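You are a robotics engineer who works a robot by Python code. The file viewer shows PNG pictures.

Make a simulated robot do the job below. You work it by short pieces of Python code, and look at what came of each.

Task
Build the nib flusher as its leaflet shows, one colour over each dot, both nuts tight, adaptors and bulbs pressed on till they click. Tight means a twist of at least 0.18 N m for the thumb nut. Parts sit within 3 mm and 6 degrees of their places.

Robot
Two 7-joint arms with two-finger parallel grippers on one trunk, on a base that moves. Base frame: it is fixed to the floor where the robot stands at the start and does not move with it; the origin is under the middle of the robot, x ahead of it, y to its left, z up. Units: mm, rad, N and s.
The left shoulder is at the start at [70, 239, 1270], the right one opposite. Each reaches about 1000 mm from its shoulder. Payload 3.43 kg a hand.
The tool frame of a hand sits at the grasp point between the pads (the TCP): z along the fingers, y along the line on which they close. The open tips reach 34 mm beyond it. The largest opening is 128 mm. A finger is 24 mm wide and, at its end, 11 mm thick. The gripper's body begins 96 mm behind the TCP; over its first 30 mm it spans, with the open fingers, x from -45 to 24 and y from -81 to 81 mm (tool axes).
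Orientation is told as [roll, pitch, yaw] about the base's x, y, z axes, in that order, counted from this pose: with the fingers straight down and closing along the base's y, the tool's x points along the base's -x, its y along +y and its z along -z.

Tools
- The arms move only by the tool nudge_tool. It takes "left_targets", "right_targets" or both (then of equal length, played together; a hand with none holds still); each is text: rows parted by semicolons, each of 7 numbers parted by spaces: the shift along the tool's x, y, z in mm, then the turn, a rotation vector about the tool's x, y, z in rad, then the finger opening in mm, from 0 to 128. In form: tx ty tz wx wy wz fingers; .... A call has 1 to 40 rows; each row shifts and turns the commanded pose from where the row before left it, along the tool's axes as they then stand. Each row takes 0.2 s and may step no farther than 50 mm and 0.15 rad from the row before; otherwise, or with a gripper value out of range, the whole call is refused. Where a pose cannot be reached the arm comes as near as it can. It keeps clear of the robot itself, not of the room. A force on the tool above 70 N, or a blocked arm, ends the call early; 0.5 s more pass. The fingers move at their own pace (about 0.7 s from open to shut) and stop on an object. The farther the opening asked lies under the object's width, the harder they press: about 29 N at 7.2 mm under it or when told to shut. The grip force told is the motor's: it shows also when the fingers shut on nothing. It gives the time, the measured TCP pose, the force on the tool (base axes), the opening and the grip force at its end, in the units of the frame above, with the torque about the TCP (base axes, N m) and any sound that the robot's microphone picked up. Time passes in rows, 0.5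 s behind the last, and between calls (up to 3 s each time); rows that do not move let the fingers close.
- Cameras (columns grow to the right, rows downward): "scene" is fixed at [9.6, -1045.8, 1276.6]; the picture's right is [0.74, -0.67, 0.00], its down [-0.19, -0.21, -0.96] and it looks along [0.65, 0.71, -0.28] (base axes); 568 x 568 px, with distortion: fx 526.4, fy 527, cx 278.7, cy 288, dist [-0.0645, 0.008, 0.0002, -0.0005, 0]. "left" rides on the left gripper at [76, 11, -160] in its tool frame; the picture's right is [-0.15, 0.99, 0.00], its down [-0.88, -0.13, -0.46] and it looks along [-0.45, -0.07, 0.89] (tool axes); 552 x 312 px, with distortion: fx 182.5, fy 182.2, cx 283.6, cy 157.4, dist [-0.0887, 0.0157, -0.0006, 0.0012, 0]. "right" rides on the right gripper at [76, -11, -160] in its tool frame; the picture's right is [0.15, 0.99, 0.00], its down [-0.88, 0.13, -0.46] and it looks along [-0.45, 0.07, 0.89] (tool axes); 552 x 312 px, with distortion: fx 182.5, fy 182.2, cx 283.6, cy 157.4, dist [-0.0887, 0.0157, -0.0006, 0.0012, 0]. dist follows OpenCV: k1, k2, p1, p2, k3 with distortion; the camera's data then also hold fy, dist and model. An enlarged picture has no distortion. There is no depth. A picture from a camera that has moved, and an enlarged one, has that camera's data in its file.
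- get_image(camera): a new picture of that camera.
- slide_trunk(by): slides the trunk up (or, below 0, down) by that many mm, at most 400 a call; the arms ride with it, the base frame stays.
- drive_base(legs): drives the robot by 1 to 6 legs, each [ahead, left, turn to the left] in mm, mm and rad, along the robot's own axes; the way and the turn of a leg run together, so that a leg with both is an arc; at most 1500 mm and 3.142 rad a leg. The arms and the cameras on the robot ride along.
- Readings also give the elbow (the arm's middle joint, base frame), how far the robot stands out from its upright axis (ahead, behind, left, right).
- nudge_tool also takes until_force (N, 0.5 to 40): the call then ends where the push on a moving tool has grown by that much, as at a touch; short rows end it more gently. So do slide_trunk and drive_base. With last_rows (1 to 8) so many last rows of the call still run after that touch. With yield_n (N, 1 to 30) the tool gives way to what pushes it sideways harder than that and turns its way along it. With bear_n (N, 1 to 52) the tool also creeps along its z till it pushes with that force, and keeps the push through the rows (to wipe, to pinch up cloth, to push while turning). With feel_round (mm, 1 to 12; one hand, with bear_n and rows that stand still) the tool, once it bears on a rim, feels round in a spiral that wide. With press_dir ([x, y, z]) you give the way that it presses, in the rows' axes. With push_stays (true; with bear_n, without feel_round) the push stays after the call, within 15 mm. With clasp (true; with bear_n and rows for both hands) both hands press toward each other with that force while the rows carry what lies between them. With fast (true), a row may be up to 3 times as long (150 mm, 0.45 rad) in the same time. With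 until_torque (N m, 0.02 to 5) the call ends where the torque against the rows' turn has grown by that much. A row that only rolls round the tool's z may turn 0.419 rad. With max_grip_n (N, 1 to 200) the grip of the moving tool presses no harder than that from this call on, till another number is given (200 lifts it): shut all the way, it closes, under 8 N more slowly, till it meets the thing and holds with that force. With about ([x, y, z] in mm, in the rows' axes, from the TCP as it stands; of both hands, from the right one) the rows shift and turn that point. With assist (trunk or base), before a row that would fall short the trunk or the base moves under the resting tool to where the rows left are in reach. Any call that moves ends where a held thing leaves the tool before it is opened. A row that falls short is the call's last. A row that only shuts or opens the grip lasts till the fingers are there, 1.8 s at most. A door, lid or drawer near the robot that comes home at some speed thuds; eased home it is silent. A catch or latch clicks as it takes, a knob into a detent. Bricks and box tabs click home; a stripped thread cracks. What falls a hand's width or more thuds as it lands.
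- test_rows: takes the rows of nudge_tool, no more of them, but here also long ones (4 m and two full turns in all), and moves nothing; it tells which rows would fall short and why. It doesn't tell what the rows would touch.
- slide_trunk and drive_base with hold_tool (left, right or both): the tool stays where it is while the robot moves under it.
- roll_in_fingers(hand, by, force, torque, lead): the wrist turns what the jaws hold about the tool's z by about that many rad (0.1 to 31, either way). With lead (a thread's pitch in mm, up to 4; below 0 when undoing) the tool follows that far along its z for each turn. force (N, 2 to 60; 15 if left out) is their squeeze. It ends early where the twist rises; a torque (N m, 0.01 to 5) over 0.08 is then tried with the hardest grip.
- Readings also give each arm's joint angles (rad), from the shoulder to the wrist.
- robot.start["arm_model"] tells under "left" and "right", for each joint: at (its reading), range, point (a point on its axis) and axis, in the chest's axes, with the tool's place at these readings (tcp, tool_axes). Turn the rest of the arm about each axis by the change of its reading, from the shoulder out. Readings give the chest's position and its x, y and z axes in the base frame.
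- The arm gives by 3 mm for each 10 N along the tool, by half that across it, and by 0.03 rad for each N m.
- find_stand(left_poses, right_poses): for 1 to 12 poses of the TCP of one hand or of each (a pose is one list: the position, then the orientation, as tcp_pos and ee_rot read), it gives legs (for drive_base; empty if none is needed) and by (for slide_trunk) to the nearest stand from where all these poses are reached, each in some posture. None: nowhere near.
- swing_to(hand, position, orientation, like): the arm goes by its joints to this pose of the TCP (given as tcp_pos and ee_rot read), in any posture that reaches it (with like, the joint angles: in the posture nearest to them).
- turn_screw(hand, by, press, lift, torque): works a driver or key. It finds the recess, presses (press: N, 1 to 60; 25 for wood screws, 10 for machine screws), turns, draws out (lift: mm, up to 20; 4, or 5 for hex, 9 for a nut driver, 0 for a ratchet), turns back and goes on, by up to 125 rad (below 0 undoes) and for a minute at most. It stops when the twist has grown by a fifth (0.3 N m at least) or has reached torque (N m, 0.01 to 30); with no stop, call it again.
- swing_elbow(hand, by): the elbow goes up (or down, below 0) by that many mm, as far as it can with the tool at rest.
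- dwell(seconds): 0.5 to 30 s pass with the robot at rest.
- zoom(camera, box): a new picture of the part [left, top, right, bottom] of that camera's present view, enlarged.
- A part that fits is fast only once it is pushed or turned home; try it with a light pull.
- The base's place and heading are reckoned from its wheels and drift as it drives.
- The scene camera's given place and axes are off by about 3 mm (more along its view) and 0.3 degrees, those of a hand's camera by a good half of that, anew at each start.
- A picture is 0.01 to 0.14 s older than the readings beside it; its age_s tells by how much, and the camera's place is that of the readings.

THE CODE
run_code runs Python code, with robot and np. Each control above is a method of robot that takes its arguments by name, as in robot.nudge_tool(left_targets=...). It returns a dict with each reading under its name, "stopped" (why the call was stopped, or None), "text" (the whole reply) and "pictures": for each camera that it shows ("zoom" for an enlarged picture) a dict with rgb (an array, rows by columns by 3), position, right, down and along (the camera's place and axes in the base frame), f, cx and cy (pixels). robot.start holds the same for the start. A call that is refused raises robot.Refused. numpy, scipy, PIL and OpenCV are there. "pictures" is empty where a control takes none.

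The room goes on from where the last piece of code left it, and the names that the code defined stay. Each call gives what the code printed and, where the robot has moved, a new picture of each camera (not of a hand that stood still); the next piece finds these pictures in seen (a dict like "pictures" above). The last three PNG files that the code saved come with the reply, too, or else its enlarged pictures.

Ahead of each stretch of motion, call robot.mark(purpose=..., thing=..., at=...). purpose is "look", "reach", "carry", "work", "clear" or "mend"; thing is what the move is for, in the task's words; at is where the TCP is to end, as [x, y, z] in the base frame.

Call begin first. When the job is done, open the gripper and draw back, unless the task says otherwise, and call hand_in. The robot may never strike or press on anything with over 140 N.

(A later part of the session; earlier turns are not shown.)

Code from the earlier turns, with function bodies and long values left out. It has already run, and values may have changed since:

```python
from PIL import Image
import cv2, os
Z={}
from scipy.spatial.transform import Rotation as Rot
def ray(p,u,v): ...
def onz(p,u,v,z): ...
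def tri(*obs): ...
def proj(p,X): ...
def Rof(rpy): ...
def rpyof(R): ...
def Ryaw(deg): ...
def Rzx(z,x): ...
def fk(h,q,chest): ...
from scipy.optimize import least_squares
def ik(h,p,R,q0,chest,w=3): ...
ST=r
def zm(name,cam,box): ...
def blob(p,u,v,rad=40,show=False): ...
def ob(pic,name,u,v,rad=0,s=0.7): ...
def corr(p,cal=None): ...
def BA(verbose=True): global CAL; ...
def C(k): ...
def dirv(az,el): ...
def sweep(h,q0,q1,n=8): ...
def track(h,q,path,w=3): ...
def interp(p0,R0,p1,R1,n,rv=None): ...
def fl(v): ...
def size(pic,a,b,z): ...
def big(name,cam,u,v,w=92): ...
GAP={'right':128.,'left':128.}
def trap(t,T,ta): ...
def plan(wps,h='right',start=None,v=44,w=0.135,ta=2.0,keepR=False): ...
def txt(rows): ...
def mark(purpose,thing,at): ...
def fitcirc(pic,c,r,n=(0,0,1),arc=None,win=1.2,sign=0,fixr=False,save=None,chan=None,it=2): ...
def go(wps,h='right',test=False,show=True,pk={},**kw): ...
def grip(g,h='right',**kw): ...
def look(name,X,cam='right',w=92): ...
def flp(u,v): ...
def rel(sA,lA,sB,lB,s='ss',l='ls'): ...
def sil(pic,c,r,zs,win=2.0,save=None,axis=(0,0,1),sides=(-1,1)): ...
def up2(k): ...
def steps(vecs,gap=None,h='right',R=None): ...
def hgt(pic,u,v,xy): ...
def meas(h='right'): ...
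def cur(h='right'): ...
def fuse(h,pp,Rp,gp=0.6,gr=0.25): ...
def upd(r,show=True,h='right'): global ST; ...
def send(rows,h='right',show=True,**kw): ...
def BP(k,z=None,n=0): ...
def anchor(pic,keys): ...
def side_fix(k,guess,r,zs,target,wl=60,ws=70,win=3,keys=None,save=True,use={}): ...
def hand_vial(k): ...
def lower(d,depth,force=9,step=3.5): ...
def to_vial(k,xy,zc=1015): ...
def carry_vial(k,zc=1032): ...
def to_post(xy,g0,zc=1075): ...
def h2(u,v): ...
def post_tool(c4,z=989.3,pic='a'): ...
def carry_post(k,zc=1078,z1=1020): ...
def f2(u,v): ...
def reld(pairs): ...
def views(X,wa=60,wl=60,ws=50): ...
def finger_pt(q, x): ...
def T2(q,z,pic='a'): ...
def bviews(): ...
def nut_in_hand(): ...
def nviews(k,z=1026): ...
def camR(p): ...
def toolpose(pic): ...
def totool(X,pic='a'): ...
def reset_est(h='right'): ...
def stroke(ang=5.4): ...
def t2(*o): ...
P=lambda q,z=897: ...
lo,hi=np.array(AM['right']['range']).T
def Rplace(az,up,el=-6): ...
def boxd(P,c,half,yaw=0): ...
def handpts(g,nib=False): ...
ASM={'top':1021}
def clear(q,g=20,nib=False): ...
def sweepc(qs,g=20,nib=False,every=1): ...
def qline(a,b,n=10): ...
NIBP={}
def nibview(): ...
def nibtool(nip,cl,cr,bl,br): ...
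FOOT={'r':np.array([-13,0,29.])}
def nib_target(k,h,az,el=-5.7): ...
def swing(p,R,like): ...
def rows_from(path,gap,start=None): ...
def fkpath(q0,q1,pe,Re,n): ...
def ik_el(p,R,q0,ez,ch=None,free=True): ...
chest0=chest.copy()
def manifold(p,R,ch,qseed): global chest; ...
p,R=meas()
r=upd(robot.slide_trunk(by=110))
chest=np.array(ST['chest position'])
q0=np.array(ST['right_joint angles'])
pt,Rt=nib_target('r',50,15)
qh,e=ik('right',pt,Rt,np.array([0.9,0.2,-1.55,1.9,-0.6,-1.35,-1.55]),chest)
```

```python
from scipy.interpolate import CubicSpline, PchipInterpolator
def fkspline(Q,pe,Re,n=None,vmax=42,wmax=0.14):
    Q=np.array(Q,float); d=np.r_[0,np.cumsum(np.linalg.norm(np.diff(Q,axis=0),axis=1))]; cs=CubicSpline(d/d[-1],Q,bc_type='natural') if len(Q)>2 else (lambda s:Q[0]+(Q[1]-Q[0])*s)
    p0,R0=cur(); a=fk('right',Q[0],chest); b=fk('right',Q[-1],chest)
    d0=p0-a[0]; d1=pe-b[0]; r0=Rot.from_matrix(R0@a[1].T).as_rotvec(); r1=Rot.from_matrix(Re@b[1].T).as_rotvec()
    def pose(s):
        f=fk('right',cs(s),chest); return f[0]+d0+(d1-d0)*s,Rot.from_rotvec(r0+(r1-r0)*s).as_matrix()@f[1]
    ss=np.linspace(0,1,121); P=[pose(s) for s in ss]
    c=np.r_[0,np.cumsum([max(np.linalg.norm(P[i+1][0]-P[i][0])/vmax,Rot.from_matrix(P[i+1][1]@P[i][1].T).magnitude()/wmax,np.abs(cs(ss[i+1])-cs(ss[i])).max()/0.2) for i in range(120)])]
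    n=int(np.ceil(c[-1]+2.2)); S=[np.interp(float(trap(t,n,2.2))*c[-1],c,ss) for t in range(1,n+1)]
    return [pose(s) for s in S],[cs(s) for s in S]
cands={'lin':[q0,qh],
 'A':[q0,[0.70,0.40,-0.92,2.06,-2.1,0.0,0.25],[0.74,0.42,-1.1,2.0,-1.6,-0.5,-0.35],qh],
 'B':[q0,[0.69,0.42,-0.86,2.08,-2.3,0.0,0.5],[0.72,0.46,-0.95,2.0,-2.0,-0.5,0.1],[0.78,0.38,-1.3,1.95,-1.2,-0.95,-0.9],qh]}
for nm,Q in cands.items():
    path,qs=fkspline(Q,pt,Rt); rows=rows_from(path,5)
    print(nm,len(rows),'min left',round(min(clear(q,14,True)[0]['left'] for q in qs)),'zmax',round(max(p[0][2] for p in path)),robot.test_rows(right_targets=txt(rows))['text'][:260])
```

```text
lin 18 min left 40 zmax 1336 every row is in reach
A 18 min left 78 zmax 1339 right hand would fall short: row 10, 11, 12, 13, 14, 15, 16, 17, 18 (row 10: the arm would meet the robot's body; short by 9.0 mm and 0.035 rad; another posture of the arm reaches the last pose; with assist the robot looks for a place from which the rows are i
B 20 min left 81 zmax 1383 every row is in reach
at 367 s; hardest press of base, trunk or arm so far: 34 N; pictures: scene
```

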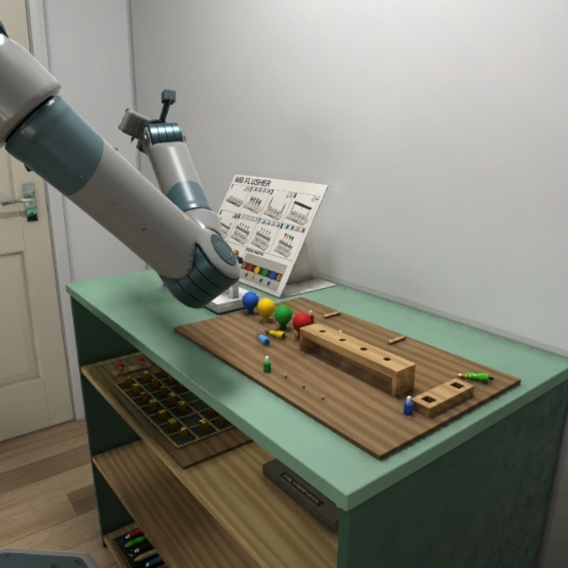

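```python
Q=cands['B'][:4]; pe,Re,_,_=fk('right',np.array(Q[-1]),chest); print(pe)
path,qs=fkspline(Q,pe,Re); rows=rows_from(path,5); t=robot.test_rows(right_targets=txt(rows))['text']; print(len(rows),t)
assert t.startswith('every')
r=send(rows); print(r['right_elbow'])
```

```text
[ 729.15   -1.73 1251.04]
14 every row is in reach
t 371.4 | pos [728.5, -4.4, 1252.9] rot [-137.62   49.1    75.17] F [-0.4, -1.1, 0.7] T [0.01, 0.0, -0.01] gap 12.8 grip 22.5 q [ 0.38  0.14 -0.76  1.97 -1.19 -0.42 -1.26]
    ['hardest press of base, trunk or arm so far: 34 N', 'stops so far: 1']
[344.4, -327.7, 990.4]
at 371 s; hardest press of base, trunk or arm so far: 34 N; pictures: scene, right
```

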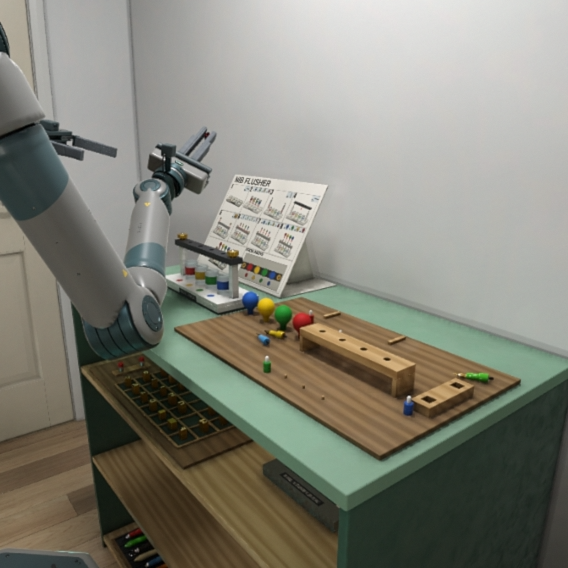

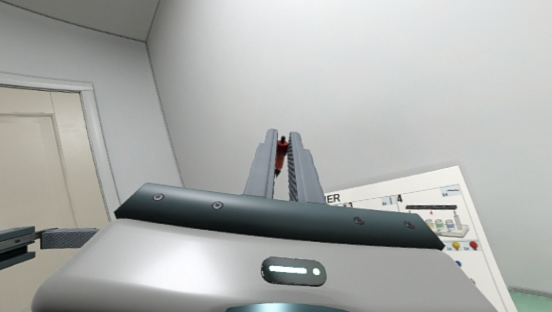

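```python
q0=np.array(ST['right_joint angles']); chest=np.array(ST['chest position'])
wps=[dict(p=pt+[0,0,30],R=Rt,v=30,w=0.12),dict(p=pt,v=14,ov=1.5)]
rows,path=plan(wps); qs=[o[0] for o in track('right',q0,[(a,b) for a,b,_ in path])]; sweepc(qs,14,True,every=2)
assert min(min(v for k,v in clear(q,14,True)[0].items() if k!='asm') for q in qs)>40
go(wps); print(ST['right_elbow']); insviews('r',1033)
```

```text
[ 728.   -1. 1247.] elbow [ 347. -328.  992.] q [ 0.38  0.15 -0.77  1.96 -1.16 -0.44 -1.28] table 61 {}
[ 721.   14. 1210.] elbow [ 361. -346. 1001.] q [ 0.43  0.2  -0.91  1.99 -0.96 -0.63 -1.55] table 58 {}
[ 713.   32. 1168.] elbow [ 370. -342. 1005.] q [ 0.46  0.2  -1.01  2.   -0.81 -0.84 -1.8 ] table 57 {}
[ 706.   49. 1125.] elbow [ 374. -321. 1005.] q [ 0.47  0.15 -1.08  1.98 -0.73 -1.03 -2.01] table 55 {'asm': 70}
[ 701.   60. 1094.] elbow [ 373. -302. 1003.] q [ 0.47  0.11 -1.12  1.93 -0.72 -1.14 -2.1 ] asm 35 {'table': 55}
[ 701.   60. 1072.] elbow [ 364. -305.  998.] q [ 0.44  0.11 -1.13  1.89 -0.75 -1.1  -2.06] asm 13 {'table': 56}
t 374.1 | pos [700.9, 59.7, 1069.1] rot [  -0.17   84.22 -165.07] F [1.0, -0.5, -1.0] T [-0.02, 0.01, 0.0] gap 12.8 grip 22.6 q [ 0.44  0.11 -1.13  1.89 -0.76 -1.1  -2.06]
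    ['hardest press of base, trunk or arm so far: 34 N', 'stops so far: 1']
    err [-0.11 -0.56  0.2 ] [-0.    0.02  0.03]
[363.1, -308.7, 992.4]
Traceback (most recent call last):
  File "code109", line 6, in <module>
    go(wps); print(ST['right_elbow']); insviews('r',1033)
                                       ^^^^^^^^
NameError: name 'insviews' is not defined
at 374 s; hardest press of base, trunk or arm so far: 34 N; pictures: scene, right
```

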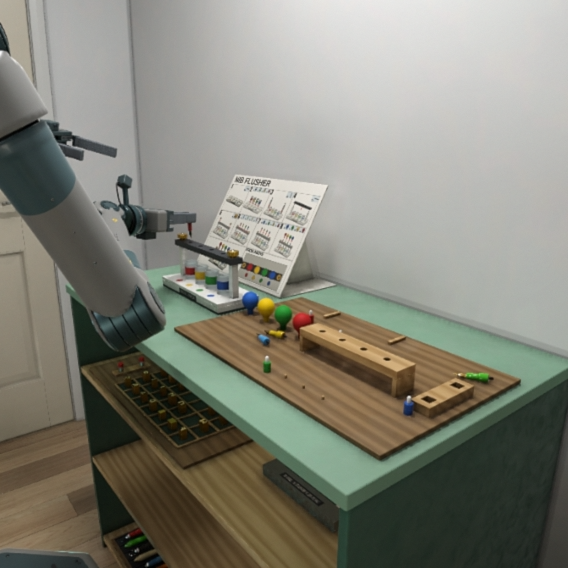

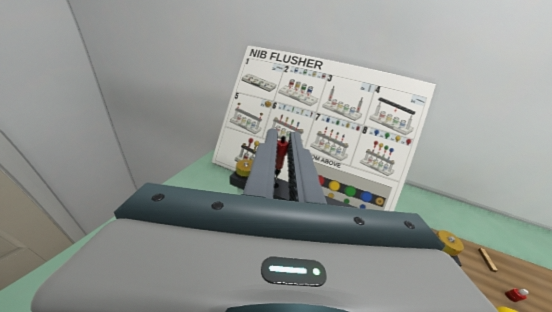

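```python
def insviews(k,z=1030,wa=120,wl=60,ws=44):
    X=BP(k,z); look('a',BP(k,z+3),w=wa); look('ls',X,'left',wl); look('ss',X,'scene',ws)
    Image.fromarray(up2('a')).save('c1.png'); Image.fromarray(up2('ls')[::-1,::-1]).save('c2.png'); Image.fromarray(up2('ss')).save('c3.png')
insviews('r',1030)
```

```text
at 374 s; hardest press of base, trunk or arm so far: 34 N; pictures: c1.png, c2.png, c3.png
```

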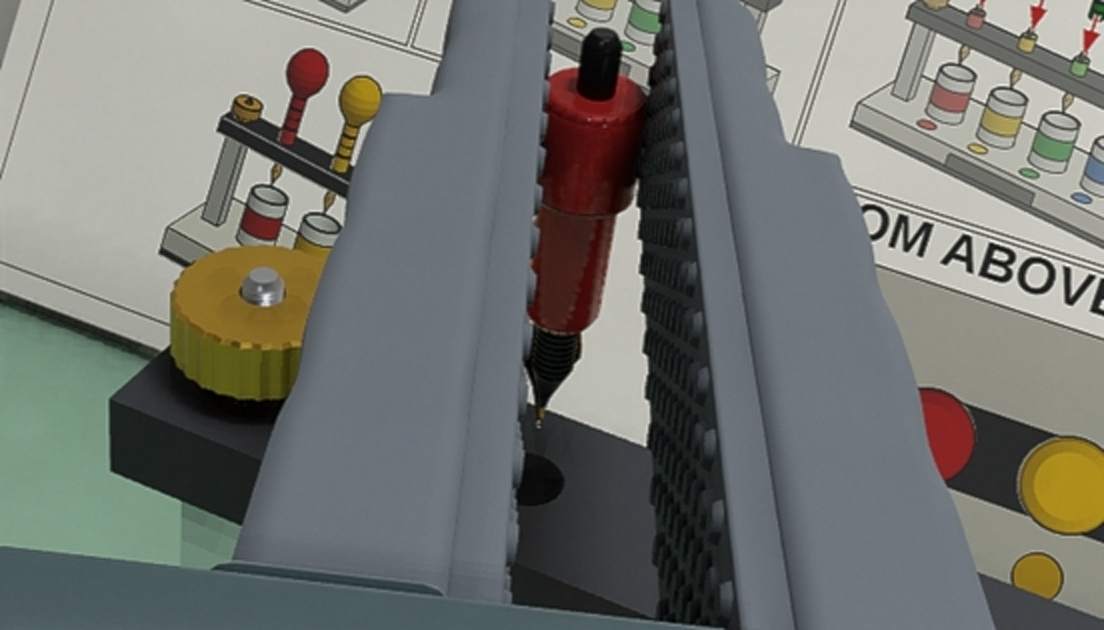

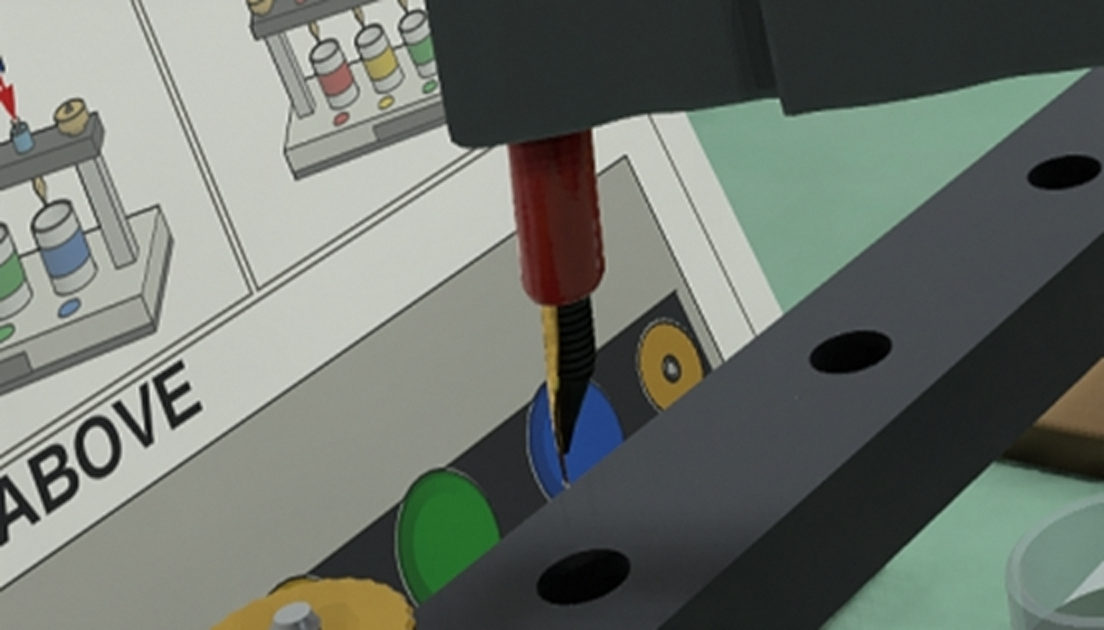

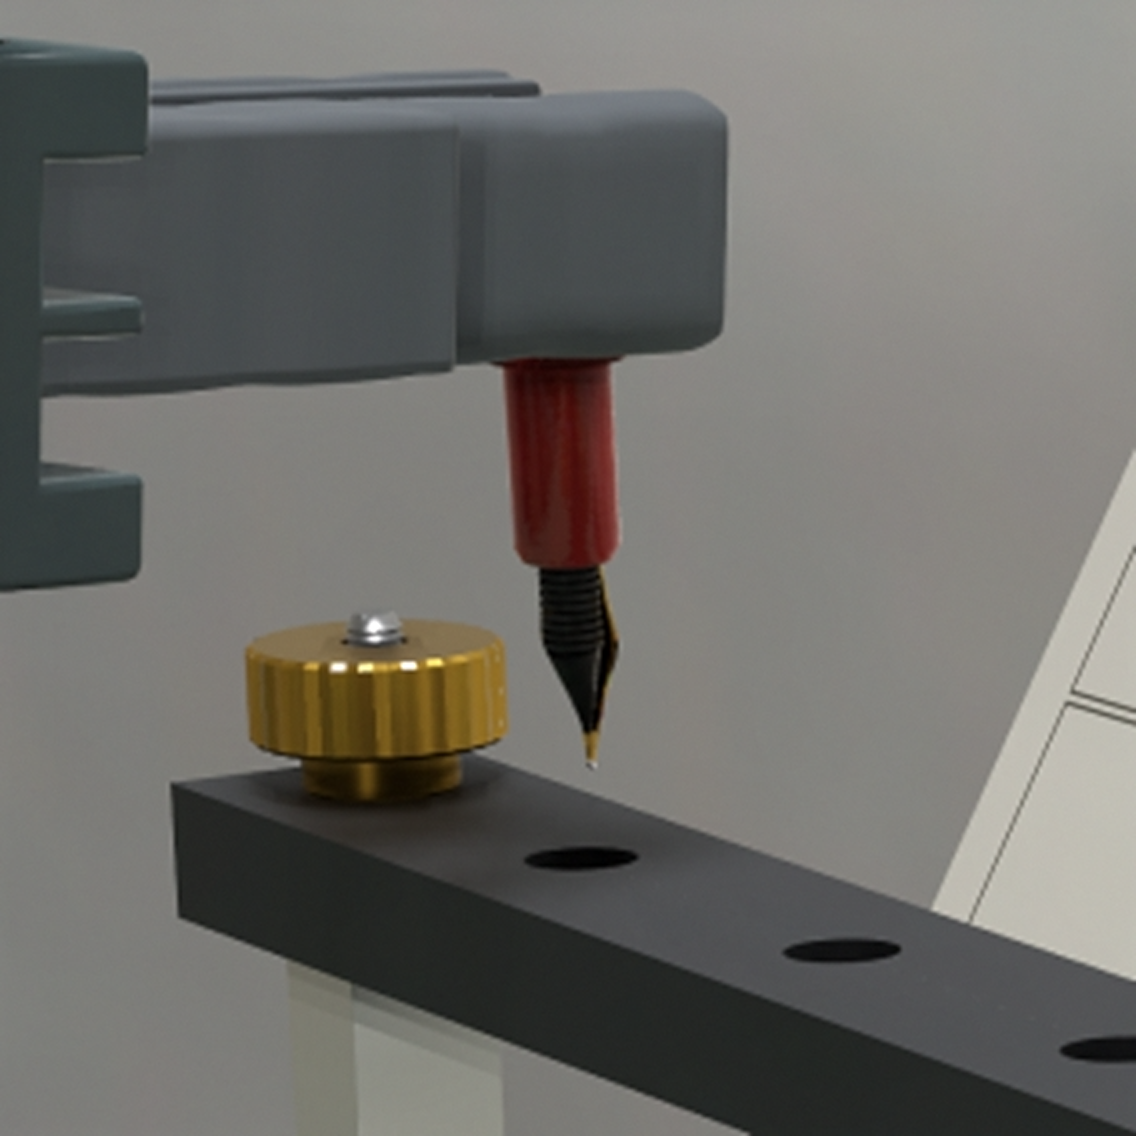

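```python
def cylfit(pic,g,r,zs,win,o=None,tol=0.7):
    e,out=sil(pic,g,r,zs,win=win,save=o); good=out[np.abs(out[:,2]-2*r)<tol]
    if len(good)<3: return e,np.nan,np.nan,len(good)
    s=least_squares(lambda x:x[0]+x[1]*good[:,0]-good[:,1],[np.median(good[:,1]),0],loss='cauchy',f_scale=0.1).x
    return e,s[0],s[1],len(good)
def nibfix(k,h,zs=np.arange(2.5,15,0.5),pics=('ls','ss')):
    A=[];b=[];t=[];ims=[]
    for nm in pics:
        o=up2(nm); X=BP(k,1003); p=C(nm); u,v=proj(p,X); im=Z[nm]['rgb'].astype(float).mean(2)
        sc=p['f']/np.linalg.norm(X-p['position']); n=int(4*sc); u,v=int(u),int(v); sub=cv2.GaussianBlur(im,(0,0),max(1,0.8*sc))[max(v-n,0):v+n,u-n:u+n]; j,i=np.unravel_index(sub.argmin(),sub.shape)
        uu,vv,_=blob(Z[nm],u-n+i,max(v-n,0)+j,int(9*sc)); hc=onz(p,uu,vv,1003); cv2.circle(o,(int(2*uu+.5),int(2*vv+.5)),3,(255,255,0),-1)
        g=hc+[0,0,h-19]; e,off,sl,n=cylfit(nm,g,5.2,zs,3.5,o)
        print(nm,'hole',hc,'off',round(off,2),'lean deg',round(np.degrees(sl),2),'n',n); A.append(e[:2]); b.append(-off); t.append(sl); ims.append(o[::-1,::-1] if nm=='ls' else o[300:1000,:1104])
    Image.fromarray(np.vstack(ims)).save('side.png')
    d=np.linalg.solve(A,b); ln=np.linalg.solve(A,t); print('move',d,'top leans toward',np.degrees(ln)); return d,ln
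d,ln=nibfix('r',49)
reld([('ss',(581,858),(568,561)),('ls',(583,576),(565,290))])
```

```text
ls hole [ 726.65   70.41 1003.  ] off 1.68 lean deg -0.14 n 24
ss hole [ 726.51   64.7  1003.  ] off 0.18 lean deg -0.22 n 25
move [0.83 1.63] top leans toward [-0.06  0.3 ]
target [ 728.48   68.01 1001.98] [0.3, 0.3] held [ 727.85   66.48 1031.97] [0.1, 0.1] move [  0.63   1.53 -29.99]
at 374 s; hardest press of base, trunk or arm so far: 34 N; pictures: side.png
```

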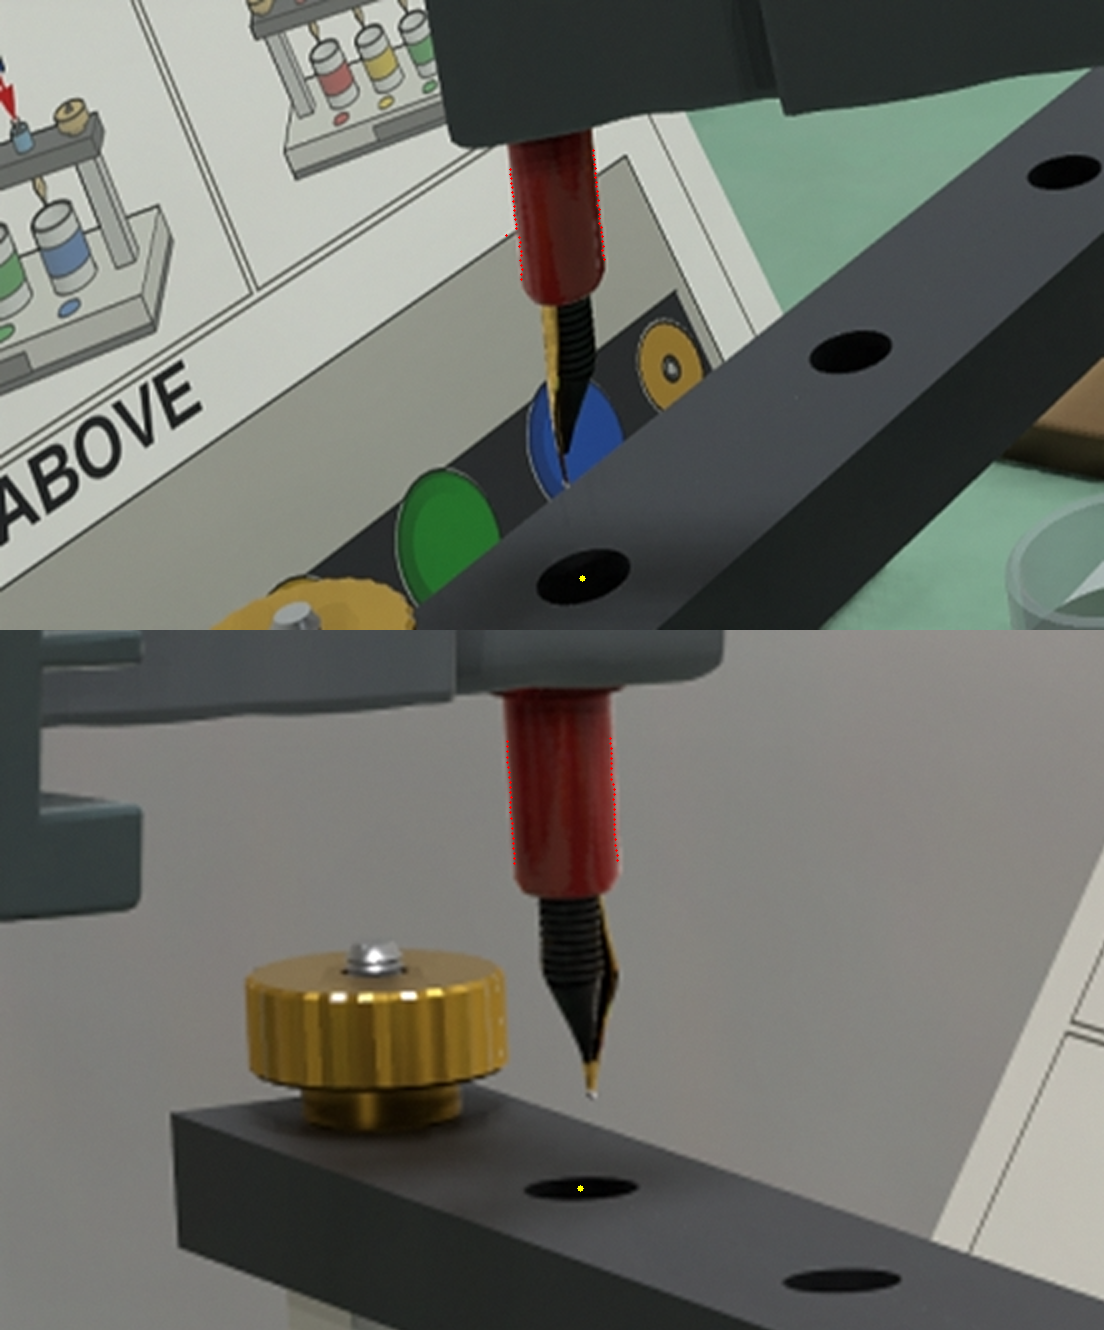

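```python
send(steps([[0.6,1.2,-4],[0.15,0.4,-6],[0,0,-8],[0,0,-8]]),until_force=3)
insviews('r',1015,wl=45,ws=36); d,ln=nibfix('r',23)
```

```text
t 375.6 | pos [702.4, 60.5, 1043.9] rot [  -0.4    84.28 -165.36] F [-0.7, 0.7, -0.2] T [-0.02, 0.02, 0.0] gap 12.8 grip 22.7 q [ 0.42  0.11 -1.14  1.83 -0.81 -1.05 -2.  ]
    ['hardest press of base, trunk or arm so far: 34 N', 'stops so far: 1']
ls hole [ 727.03   69.33 1003.  ] off -0.06 lean deg -0.69 n 22
ss hole [ 734.61   77.54 1003.  ] off 0.08 lean deg -0.01 n 25
move [-0.09  0.01] top leans toward [0.39 0.62]
at 376 s; hardest press of base, trunk or arm so far: 34 N; pictures: scene, right, c2.png, c3.png, side.png
```

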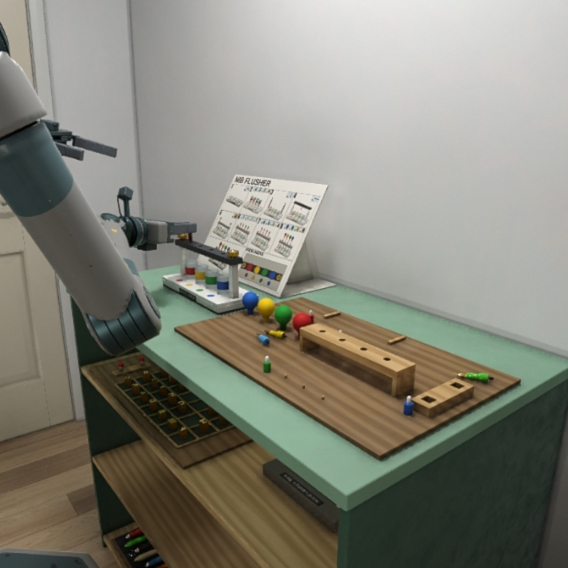

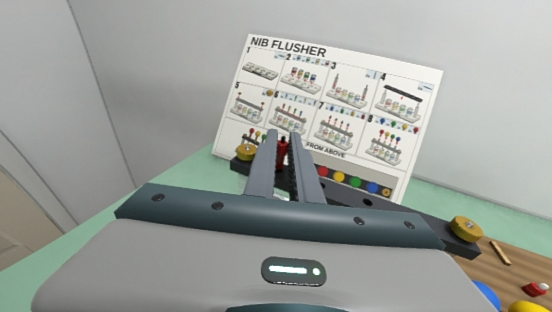

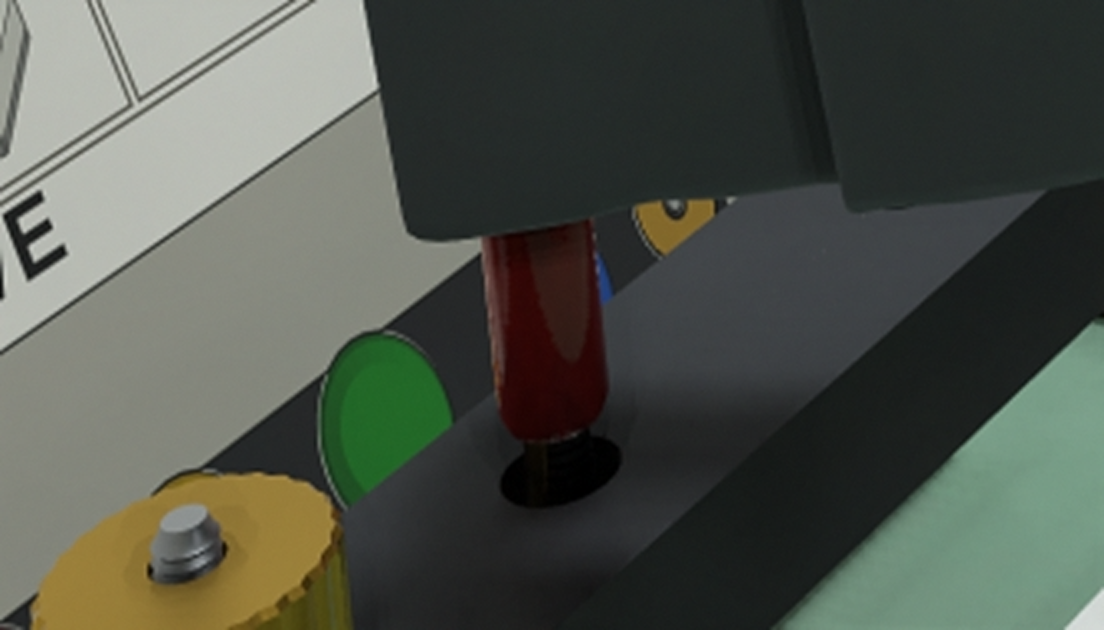

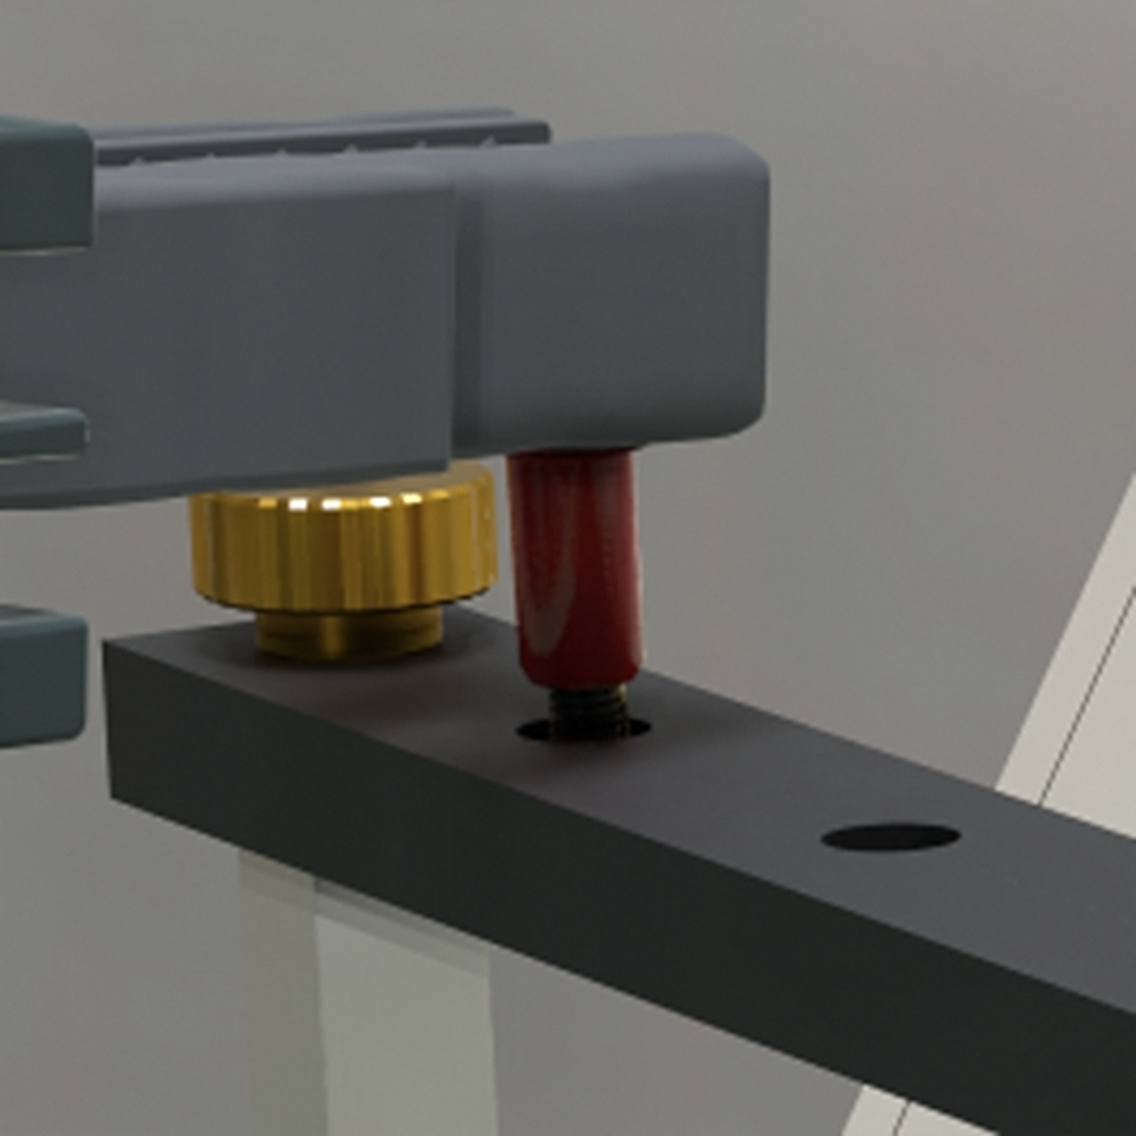

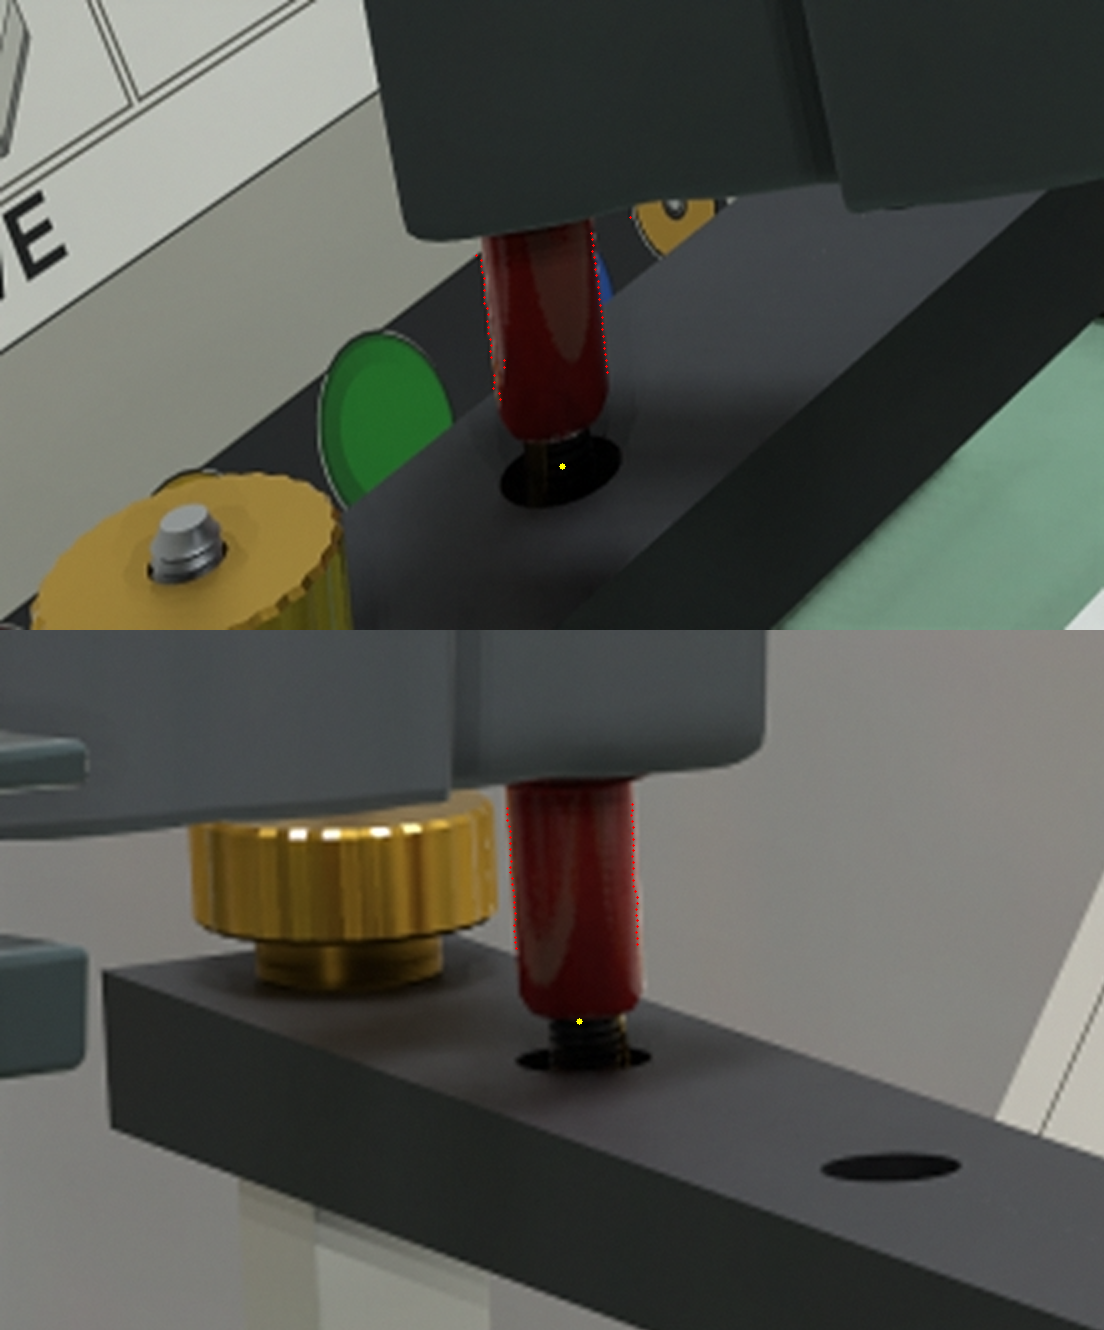

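```python
send(steps([[0,0,-3]]*2+[[0,0,-4]]*5),until_force=4)
insviews('r',1005,wl=60,ws=50)
```

```text
t 377.4 | pos [701.2, 60.7, 1018.7] rot [  -0.92   84.45 -165.93] F [0.2, -0.1, 3.4] T [0.05, -0.09, 0.03] gap 12.8 grip 22.2 q [ 0.39  0.12 -1.14  1.78 -0.87 -1.   -1.93]
    ['hardest press of base, trunk or arm so far: 34 N', 'stops so far: 1']
at 377 s; hardest press of base, trunk or arm so far: 34 N; pictures: scene, right, c1.png, c2.png, c3.png
```

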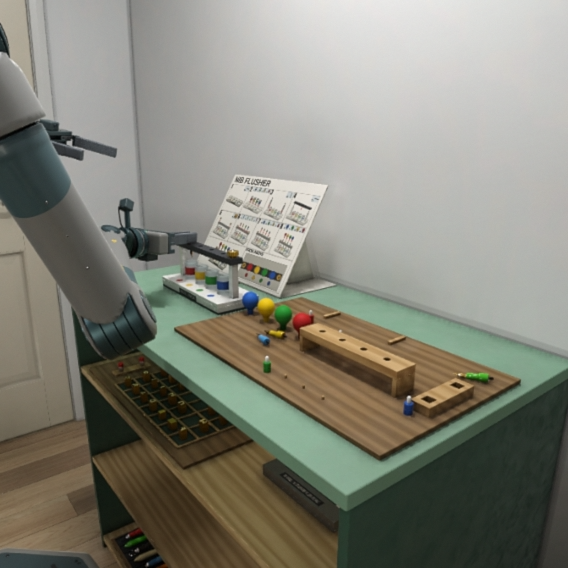

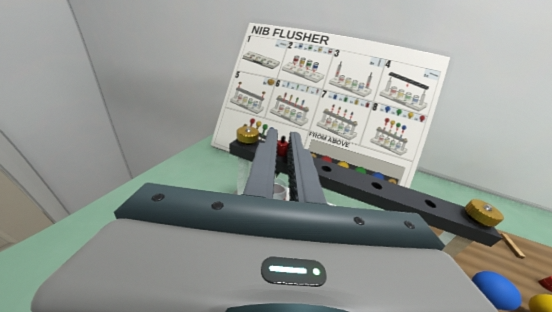

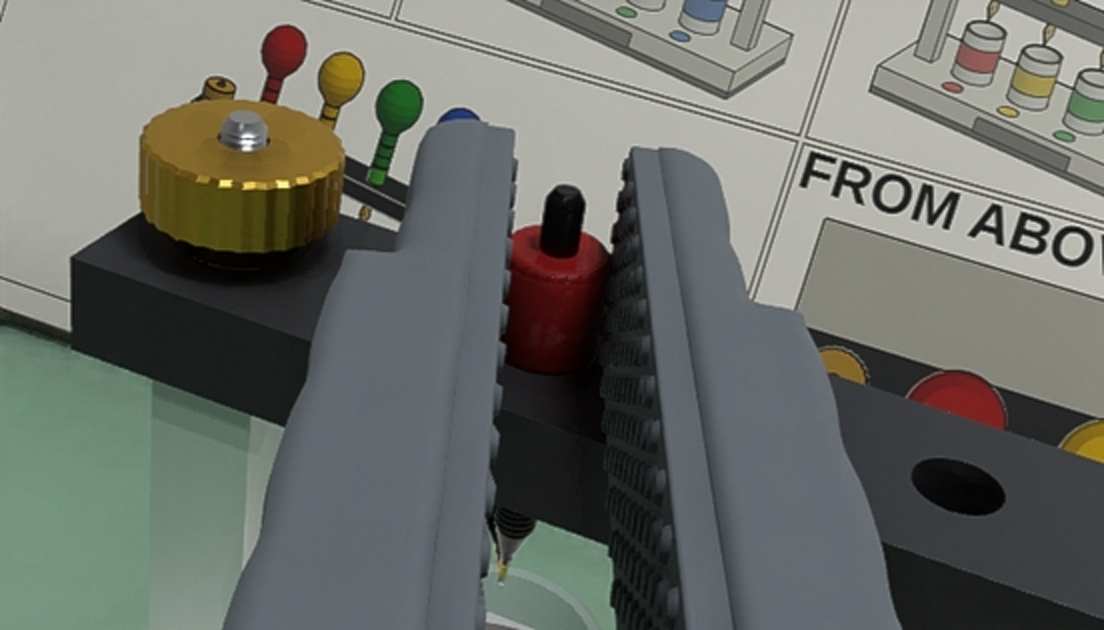

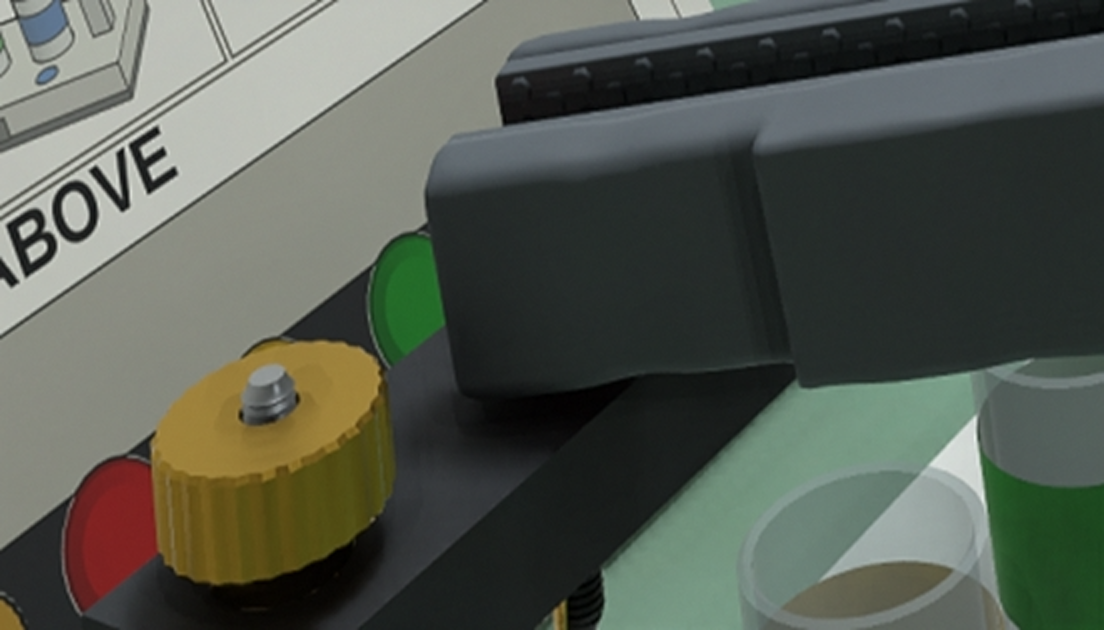

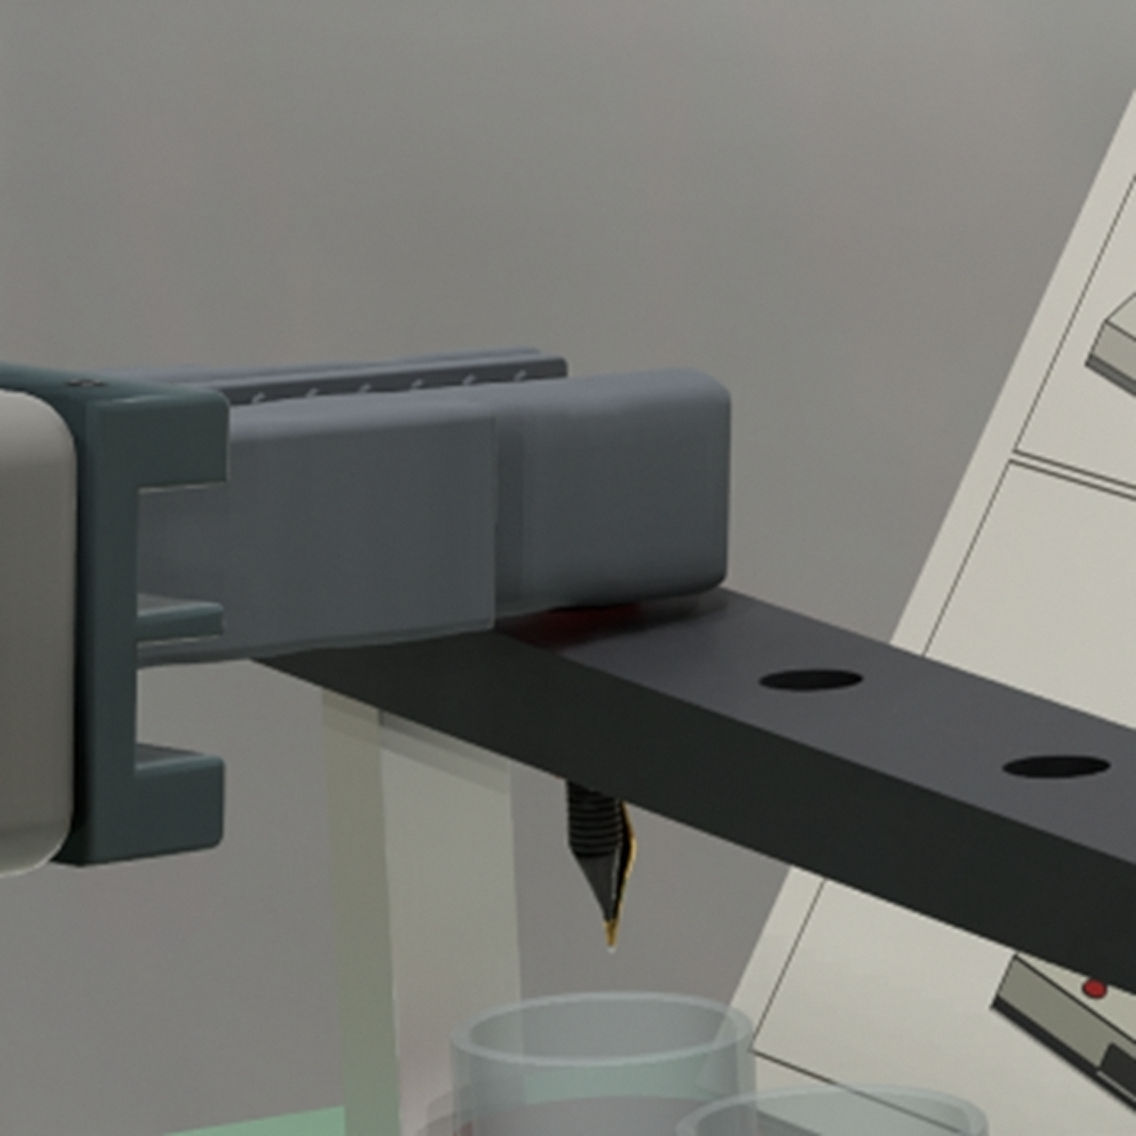

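```python
def simrows(path,g=22,nib=False,every=2,q=None,show=True):
    global chest
    chest=np.array(ST['chest position']); q=np.array(ST['right_joint angles']) if q is None else q
    fine=[]; pp,RR=cur()
    for w in path:
        fine+=interp(pp,RR,w[0],w[1],2); pp,RR=w[0],w[1]
    o=track('right',q,fine)[1::2]; qs=[a for a,_ in o]
    if show: sweepc(qs[::-1][::every][::-1],g,nib)
    print('rows',len(path),'ik err',round(max(e for _,e in o),2),'max joint step',np.abs(np.diff(qs,axis=0)).max().round(2),'min limit margin',np.minimum(np.array(qs)-lo,hi-np.array(qs)).min().round(2))
    return qs
ASM['top']=1025
p,R=cur(); xy,az=NIBP['y']
wps=[dict(p=p+[-12,-3,45],v=20),dict(p=[600,-200,1090],R=Rzx(dirv(0,-50),dirv(-25,40)),ov=1.5),dict(p=[*xy,1030],R=Ryaw(az),ov=2),dict(p=[*xy,985],v=22,ov=1.5)]
rows,path=plan(wps); qs=simrows(path); print(robot.test_rows(right_targets=txt(rows))['text'])
```

```text
[ 700.   61. 1023.] elbow [ 345. -308.  989.] q [ 0.4   0.12 -1.14  1.79 -0.85 -1.01 -1.94] asm -14 {'table': 62}
[ 692.   59. 1053.] elbow [ 351. -309.  992.] q [ 0.41  0.12 -1.14  1.87 -0.8  -1.07 -2.02] asm 13 {'table': 60}
[ 677.   21. 1067.] elbow [ 344. -323.  990.] q [ 0.39  0.16 -1.09  2.03 -0.66 -1.23 -2.11] asm 22 {'table': 62}
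[ 651.  -52. 1075.] elbow [ 333. -344.  988.] q [ 0.36  0.2  -0.96  2.24 -0.45 -1.51 -2.19] asm 27 {'table': 67}
[ 626. -125. 1082.] elbow [ 334. -358.  990.] q [ 0.35  0.22 -0.78  2.41 -0.23 -1.8  -2.22] asm 48 {'table': 67}
[ 605. -193. 1087.] elbow [ 286. -224.  971.] q [ 0.21 -0.12 -0.28  2.49 -0.27 -2.01 -2.73] asm 70 {}
[ 610. -228. 1076.] elbow [ 296. -118. 1005.] q [ 0.25 -0.4   0.02  2.43 -0.49 -2.01 -2.98] asm 80 {}
[ 623. -258. 1055.] elbow [ 316. -121. 1011.] q [ 0.3  -0.4   0.11  2.33 -0.55 -2.01 -2.83] bulbs 85 {}
[ 638. -291. 1034.] elbow [ 344. -125. 1022.] q [ 0.38 -0.4   0.24  2.21 -0.6  -2.01 -2.7 ] bulbs 60 {}
[ 655. -328. 1015.] elbow [ 384. -130. 1043.] q [ 0.5  -0.4   0.41  2.06 -0.68 -2.01 -2.6 ] bulbs 39 {}
[ 671. -370. 1007.] elbow [ 445. -136. 1088.] q [ 0.7  -0.4   0.67  1.86 -0.83 -2.01 -2.58] bulbs 29 {'rack': 52}
[ 665. -369.  987.] elbow [ 445. -137. 1088.] q [ 0.7  -0.4   0.72  1.83 -0.83 -2.01 -2.54] bulbs 9 {'table': 60, 'rack': 42, 'small': 70}
[ 659. -362.  972.] elbow [ 433. -137. 1077.] q [ 0.66 -0.4   0.7   1.83 -0.79 -2.01 -2.51] bulbs -6 {'table': 45, 'rack': 44, 'small': 68}
rows 25 ik err 51.15 max joint step 0.51 min limit margin 0.0
every row is in reach
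at 377 s; hardest press of base, trunk or arm so far: 34 N; pictures: scene
```

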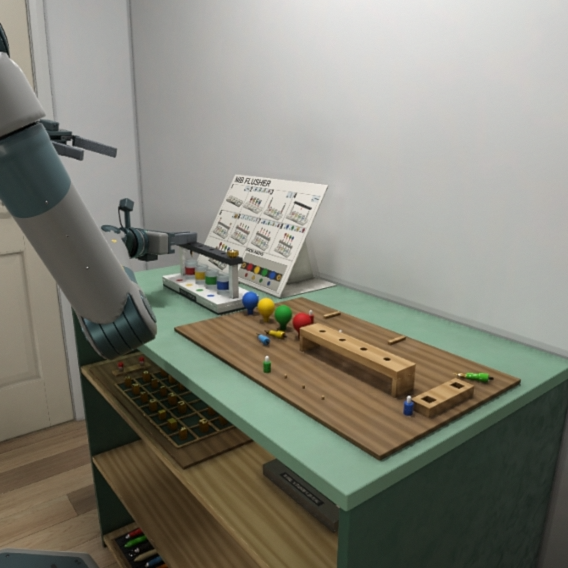

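```python
q0=np.array(ST['right_joint angles']); chest=np.array(ST['chest position'])
pe,Re=np.r_[NIBP['y'][0],985],Ryaw(NIBP['y'][1])
qe,e=ik('right',pe,Re,np.array([1.15,0.95,-1.45,1.95,1.4,-1.45,-0.5]),chest); print(qe,e)
q1,_=ik('right',fk('right',q0,chest)[0]+[-12,-3,50],fk('right',q0,chest)[1],q0,chest)
qe2,_=ik('right',pe+[0,0,60],Re,qe,chest)
for nm,Q in {'direct':[q0,q1,qe2,qe],'bow':[q0,q1,(q1+qe2)/2+np.array([0.05,0,0,0,0,0.35,0]),qe2,qe]}.items():
    path,_=fkspline(Q,pe,Re); print(nm); qs=simrows(path,every=3); print(robot.test_rows(right_targets=txt(rows_from(path,22)))['text'])
```

```text
[ 1.18  0.92 -1.48  1.87  1.29 -1.44 -0.69] 0.00924083884088877
direct
[ 685.   51. 1093.] elbow [ 364. -312.  999.] q [ 0.44  0.13 -1.12  2.   -0.69 -1.16 -2.12] asm 51 {'table': 57}
[ 691.   -7. 1120.] elbow [ 402. -349. 1026.] q [ 0.54  0.21 -0.94  2.2  -0.14 -1.42 -2.22] table 64 {'asm': 67}
[ 696. -100. 1117.] elbow [ 425. -371. 1048.] q [ 0.6   0.25 -0.7   2.23  0.22 -1.78 -2.16] asm 55 {}
[ 687. -193. 1126.] elbow [ 463. -446. 1114.] q [ 0.78  0.43 -0.7   2.21  0.57 -2.01 -1.75] asm 73 {}
[ 667. -268. 1139.] elbow [ 472. -529. 1203.] q [ 0.98  0.66 -0.85  2.16  0.97 -2.01 -1.26] asm 124 {}
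[ 647. -321. 1138.] elbow [ 453. -568. 1232.] q [ 1.03  0.78 -0.86  2.09  1.2  -2.01 -0.94] bulbs 161 {}
[ 646. -351. 1063.] elbow [ 419. -581. 1199.] q [ 0.88  0.82 -0.82  1.94  1.2  -1.91 -0.78] bulbs 85 {}
[ 647. -351.  985.] elbow [ 401. -576. 1169.] q [ 0.77  0.81 -0.87  1.87  1.09 -1.77 -0.83] bulbs 7 {'table': 59, 'rack': 59}
rows 24 ik err 0.03 max joint step 0.29 min limit margin 0.0
every row is in reach
bow
[ 700.   60. 1027.] elbow [ 346. -307.  990.] q [ 0.4   0.12 -1.14  1.8  -0.85 -1.02 -1.95] asm -13 {'table': 61}
[ 681.   66. 1093.] elbow [ 376. -330. 1007.] q [ 0.48  0.17 -1.12  2.03 -0.51 -1.08 -2.1 ] asm 49 {'table': 56}
[ 714.   37. 1049.] elbow [ 395. -378. 1028.] q [ 0.53  0.28 -1.02  1.97 -0.06 -0.95 -1.98] asm 0 {'table': 67}
[ 755.  -37. 1029.] elbow [ 407. -413. 1047.] q [ 0.57  0.36 -0.87  1.92  0.28 -1.04 -1.85] asm 2 {}
[ 777. -125. 1041.] elbow [ 420. -436. 1067.] q [ 0.62  0.41 -0.71  1.92  0.49 -1.3  -1.67] asm 29 {}
[ 763. -212. 1070.] elbow [ 434. -459. 1093.] q [ 0.68  0.46 -0.57  1.94  0.64 -1.65 -1.43] asm 62 {}
[ 710. -292. 1101.] elbow [ 443. -492. 1125.] q [ 0.75  0.54 -0.48  1.97  0.85 -2.01 -1.14] bulbs 118 {}
[ 648. -350. 1063.] elbow [ 417. -564. 1171.] q [ 0.8   0.76 -0.69  1.94  1.13 -1.99 -0.82] bulbs 85 {}
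[ 647. -351.  985.] elbow [ 394. -561. 1143.] q [ 0.69  0.75 -0.74  1.87  1.02 -1.86 -0.88] bulbs 7 {'table': 59, 'rack': 59}
rows 25 ik err 0.01 max joint step 0.18 min limit margin 0.0
every row is in reach
at 377 s; hardest press of base, trunk or arm so far: 34 N; pictures: scene
```

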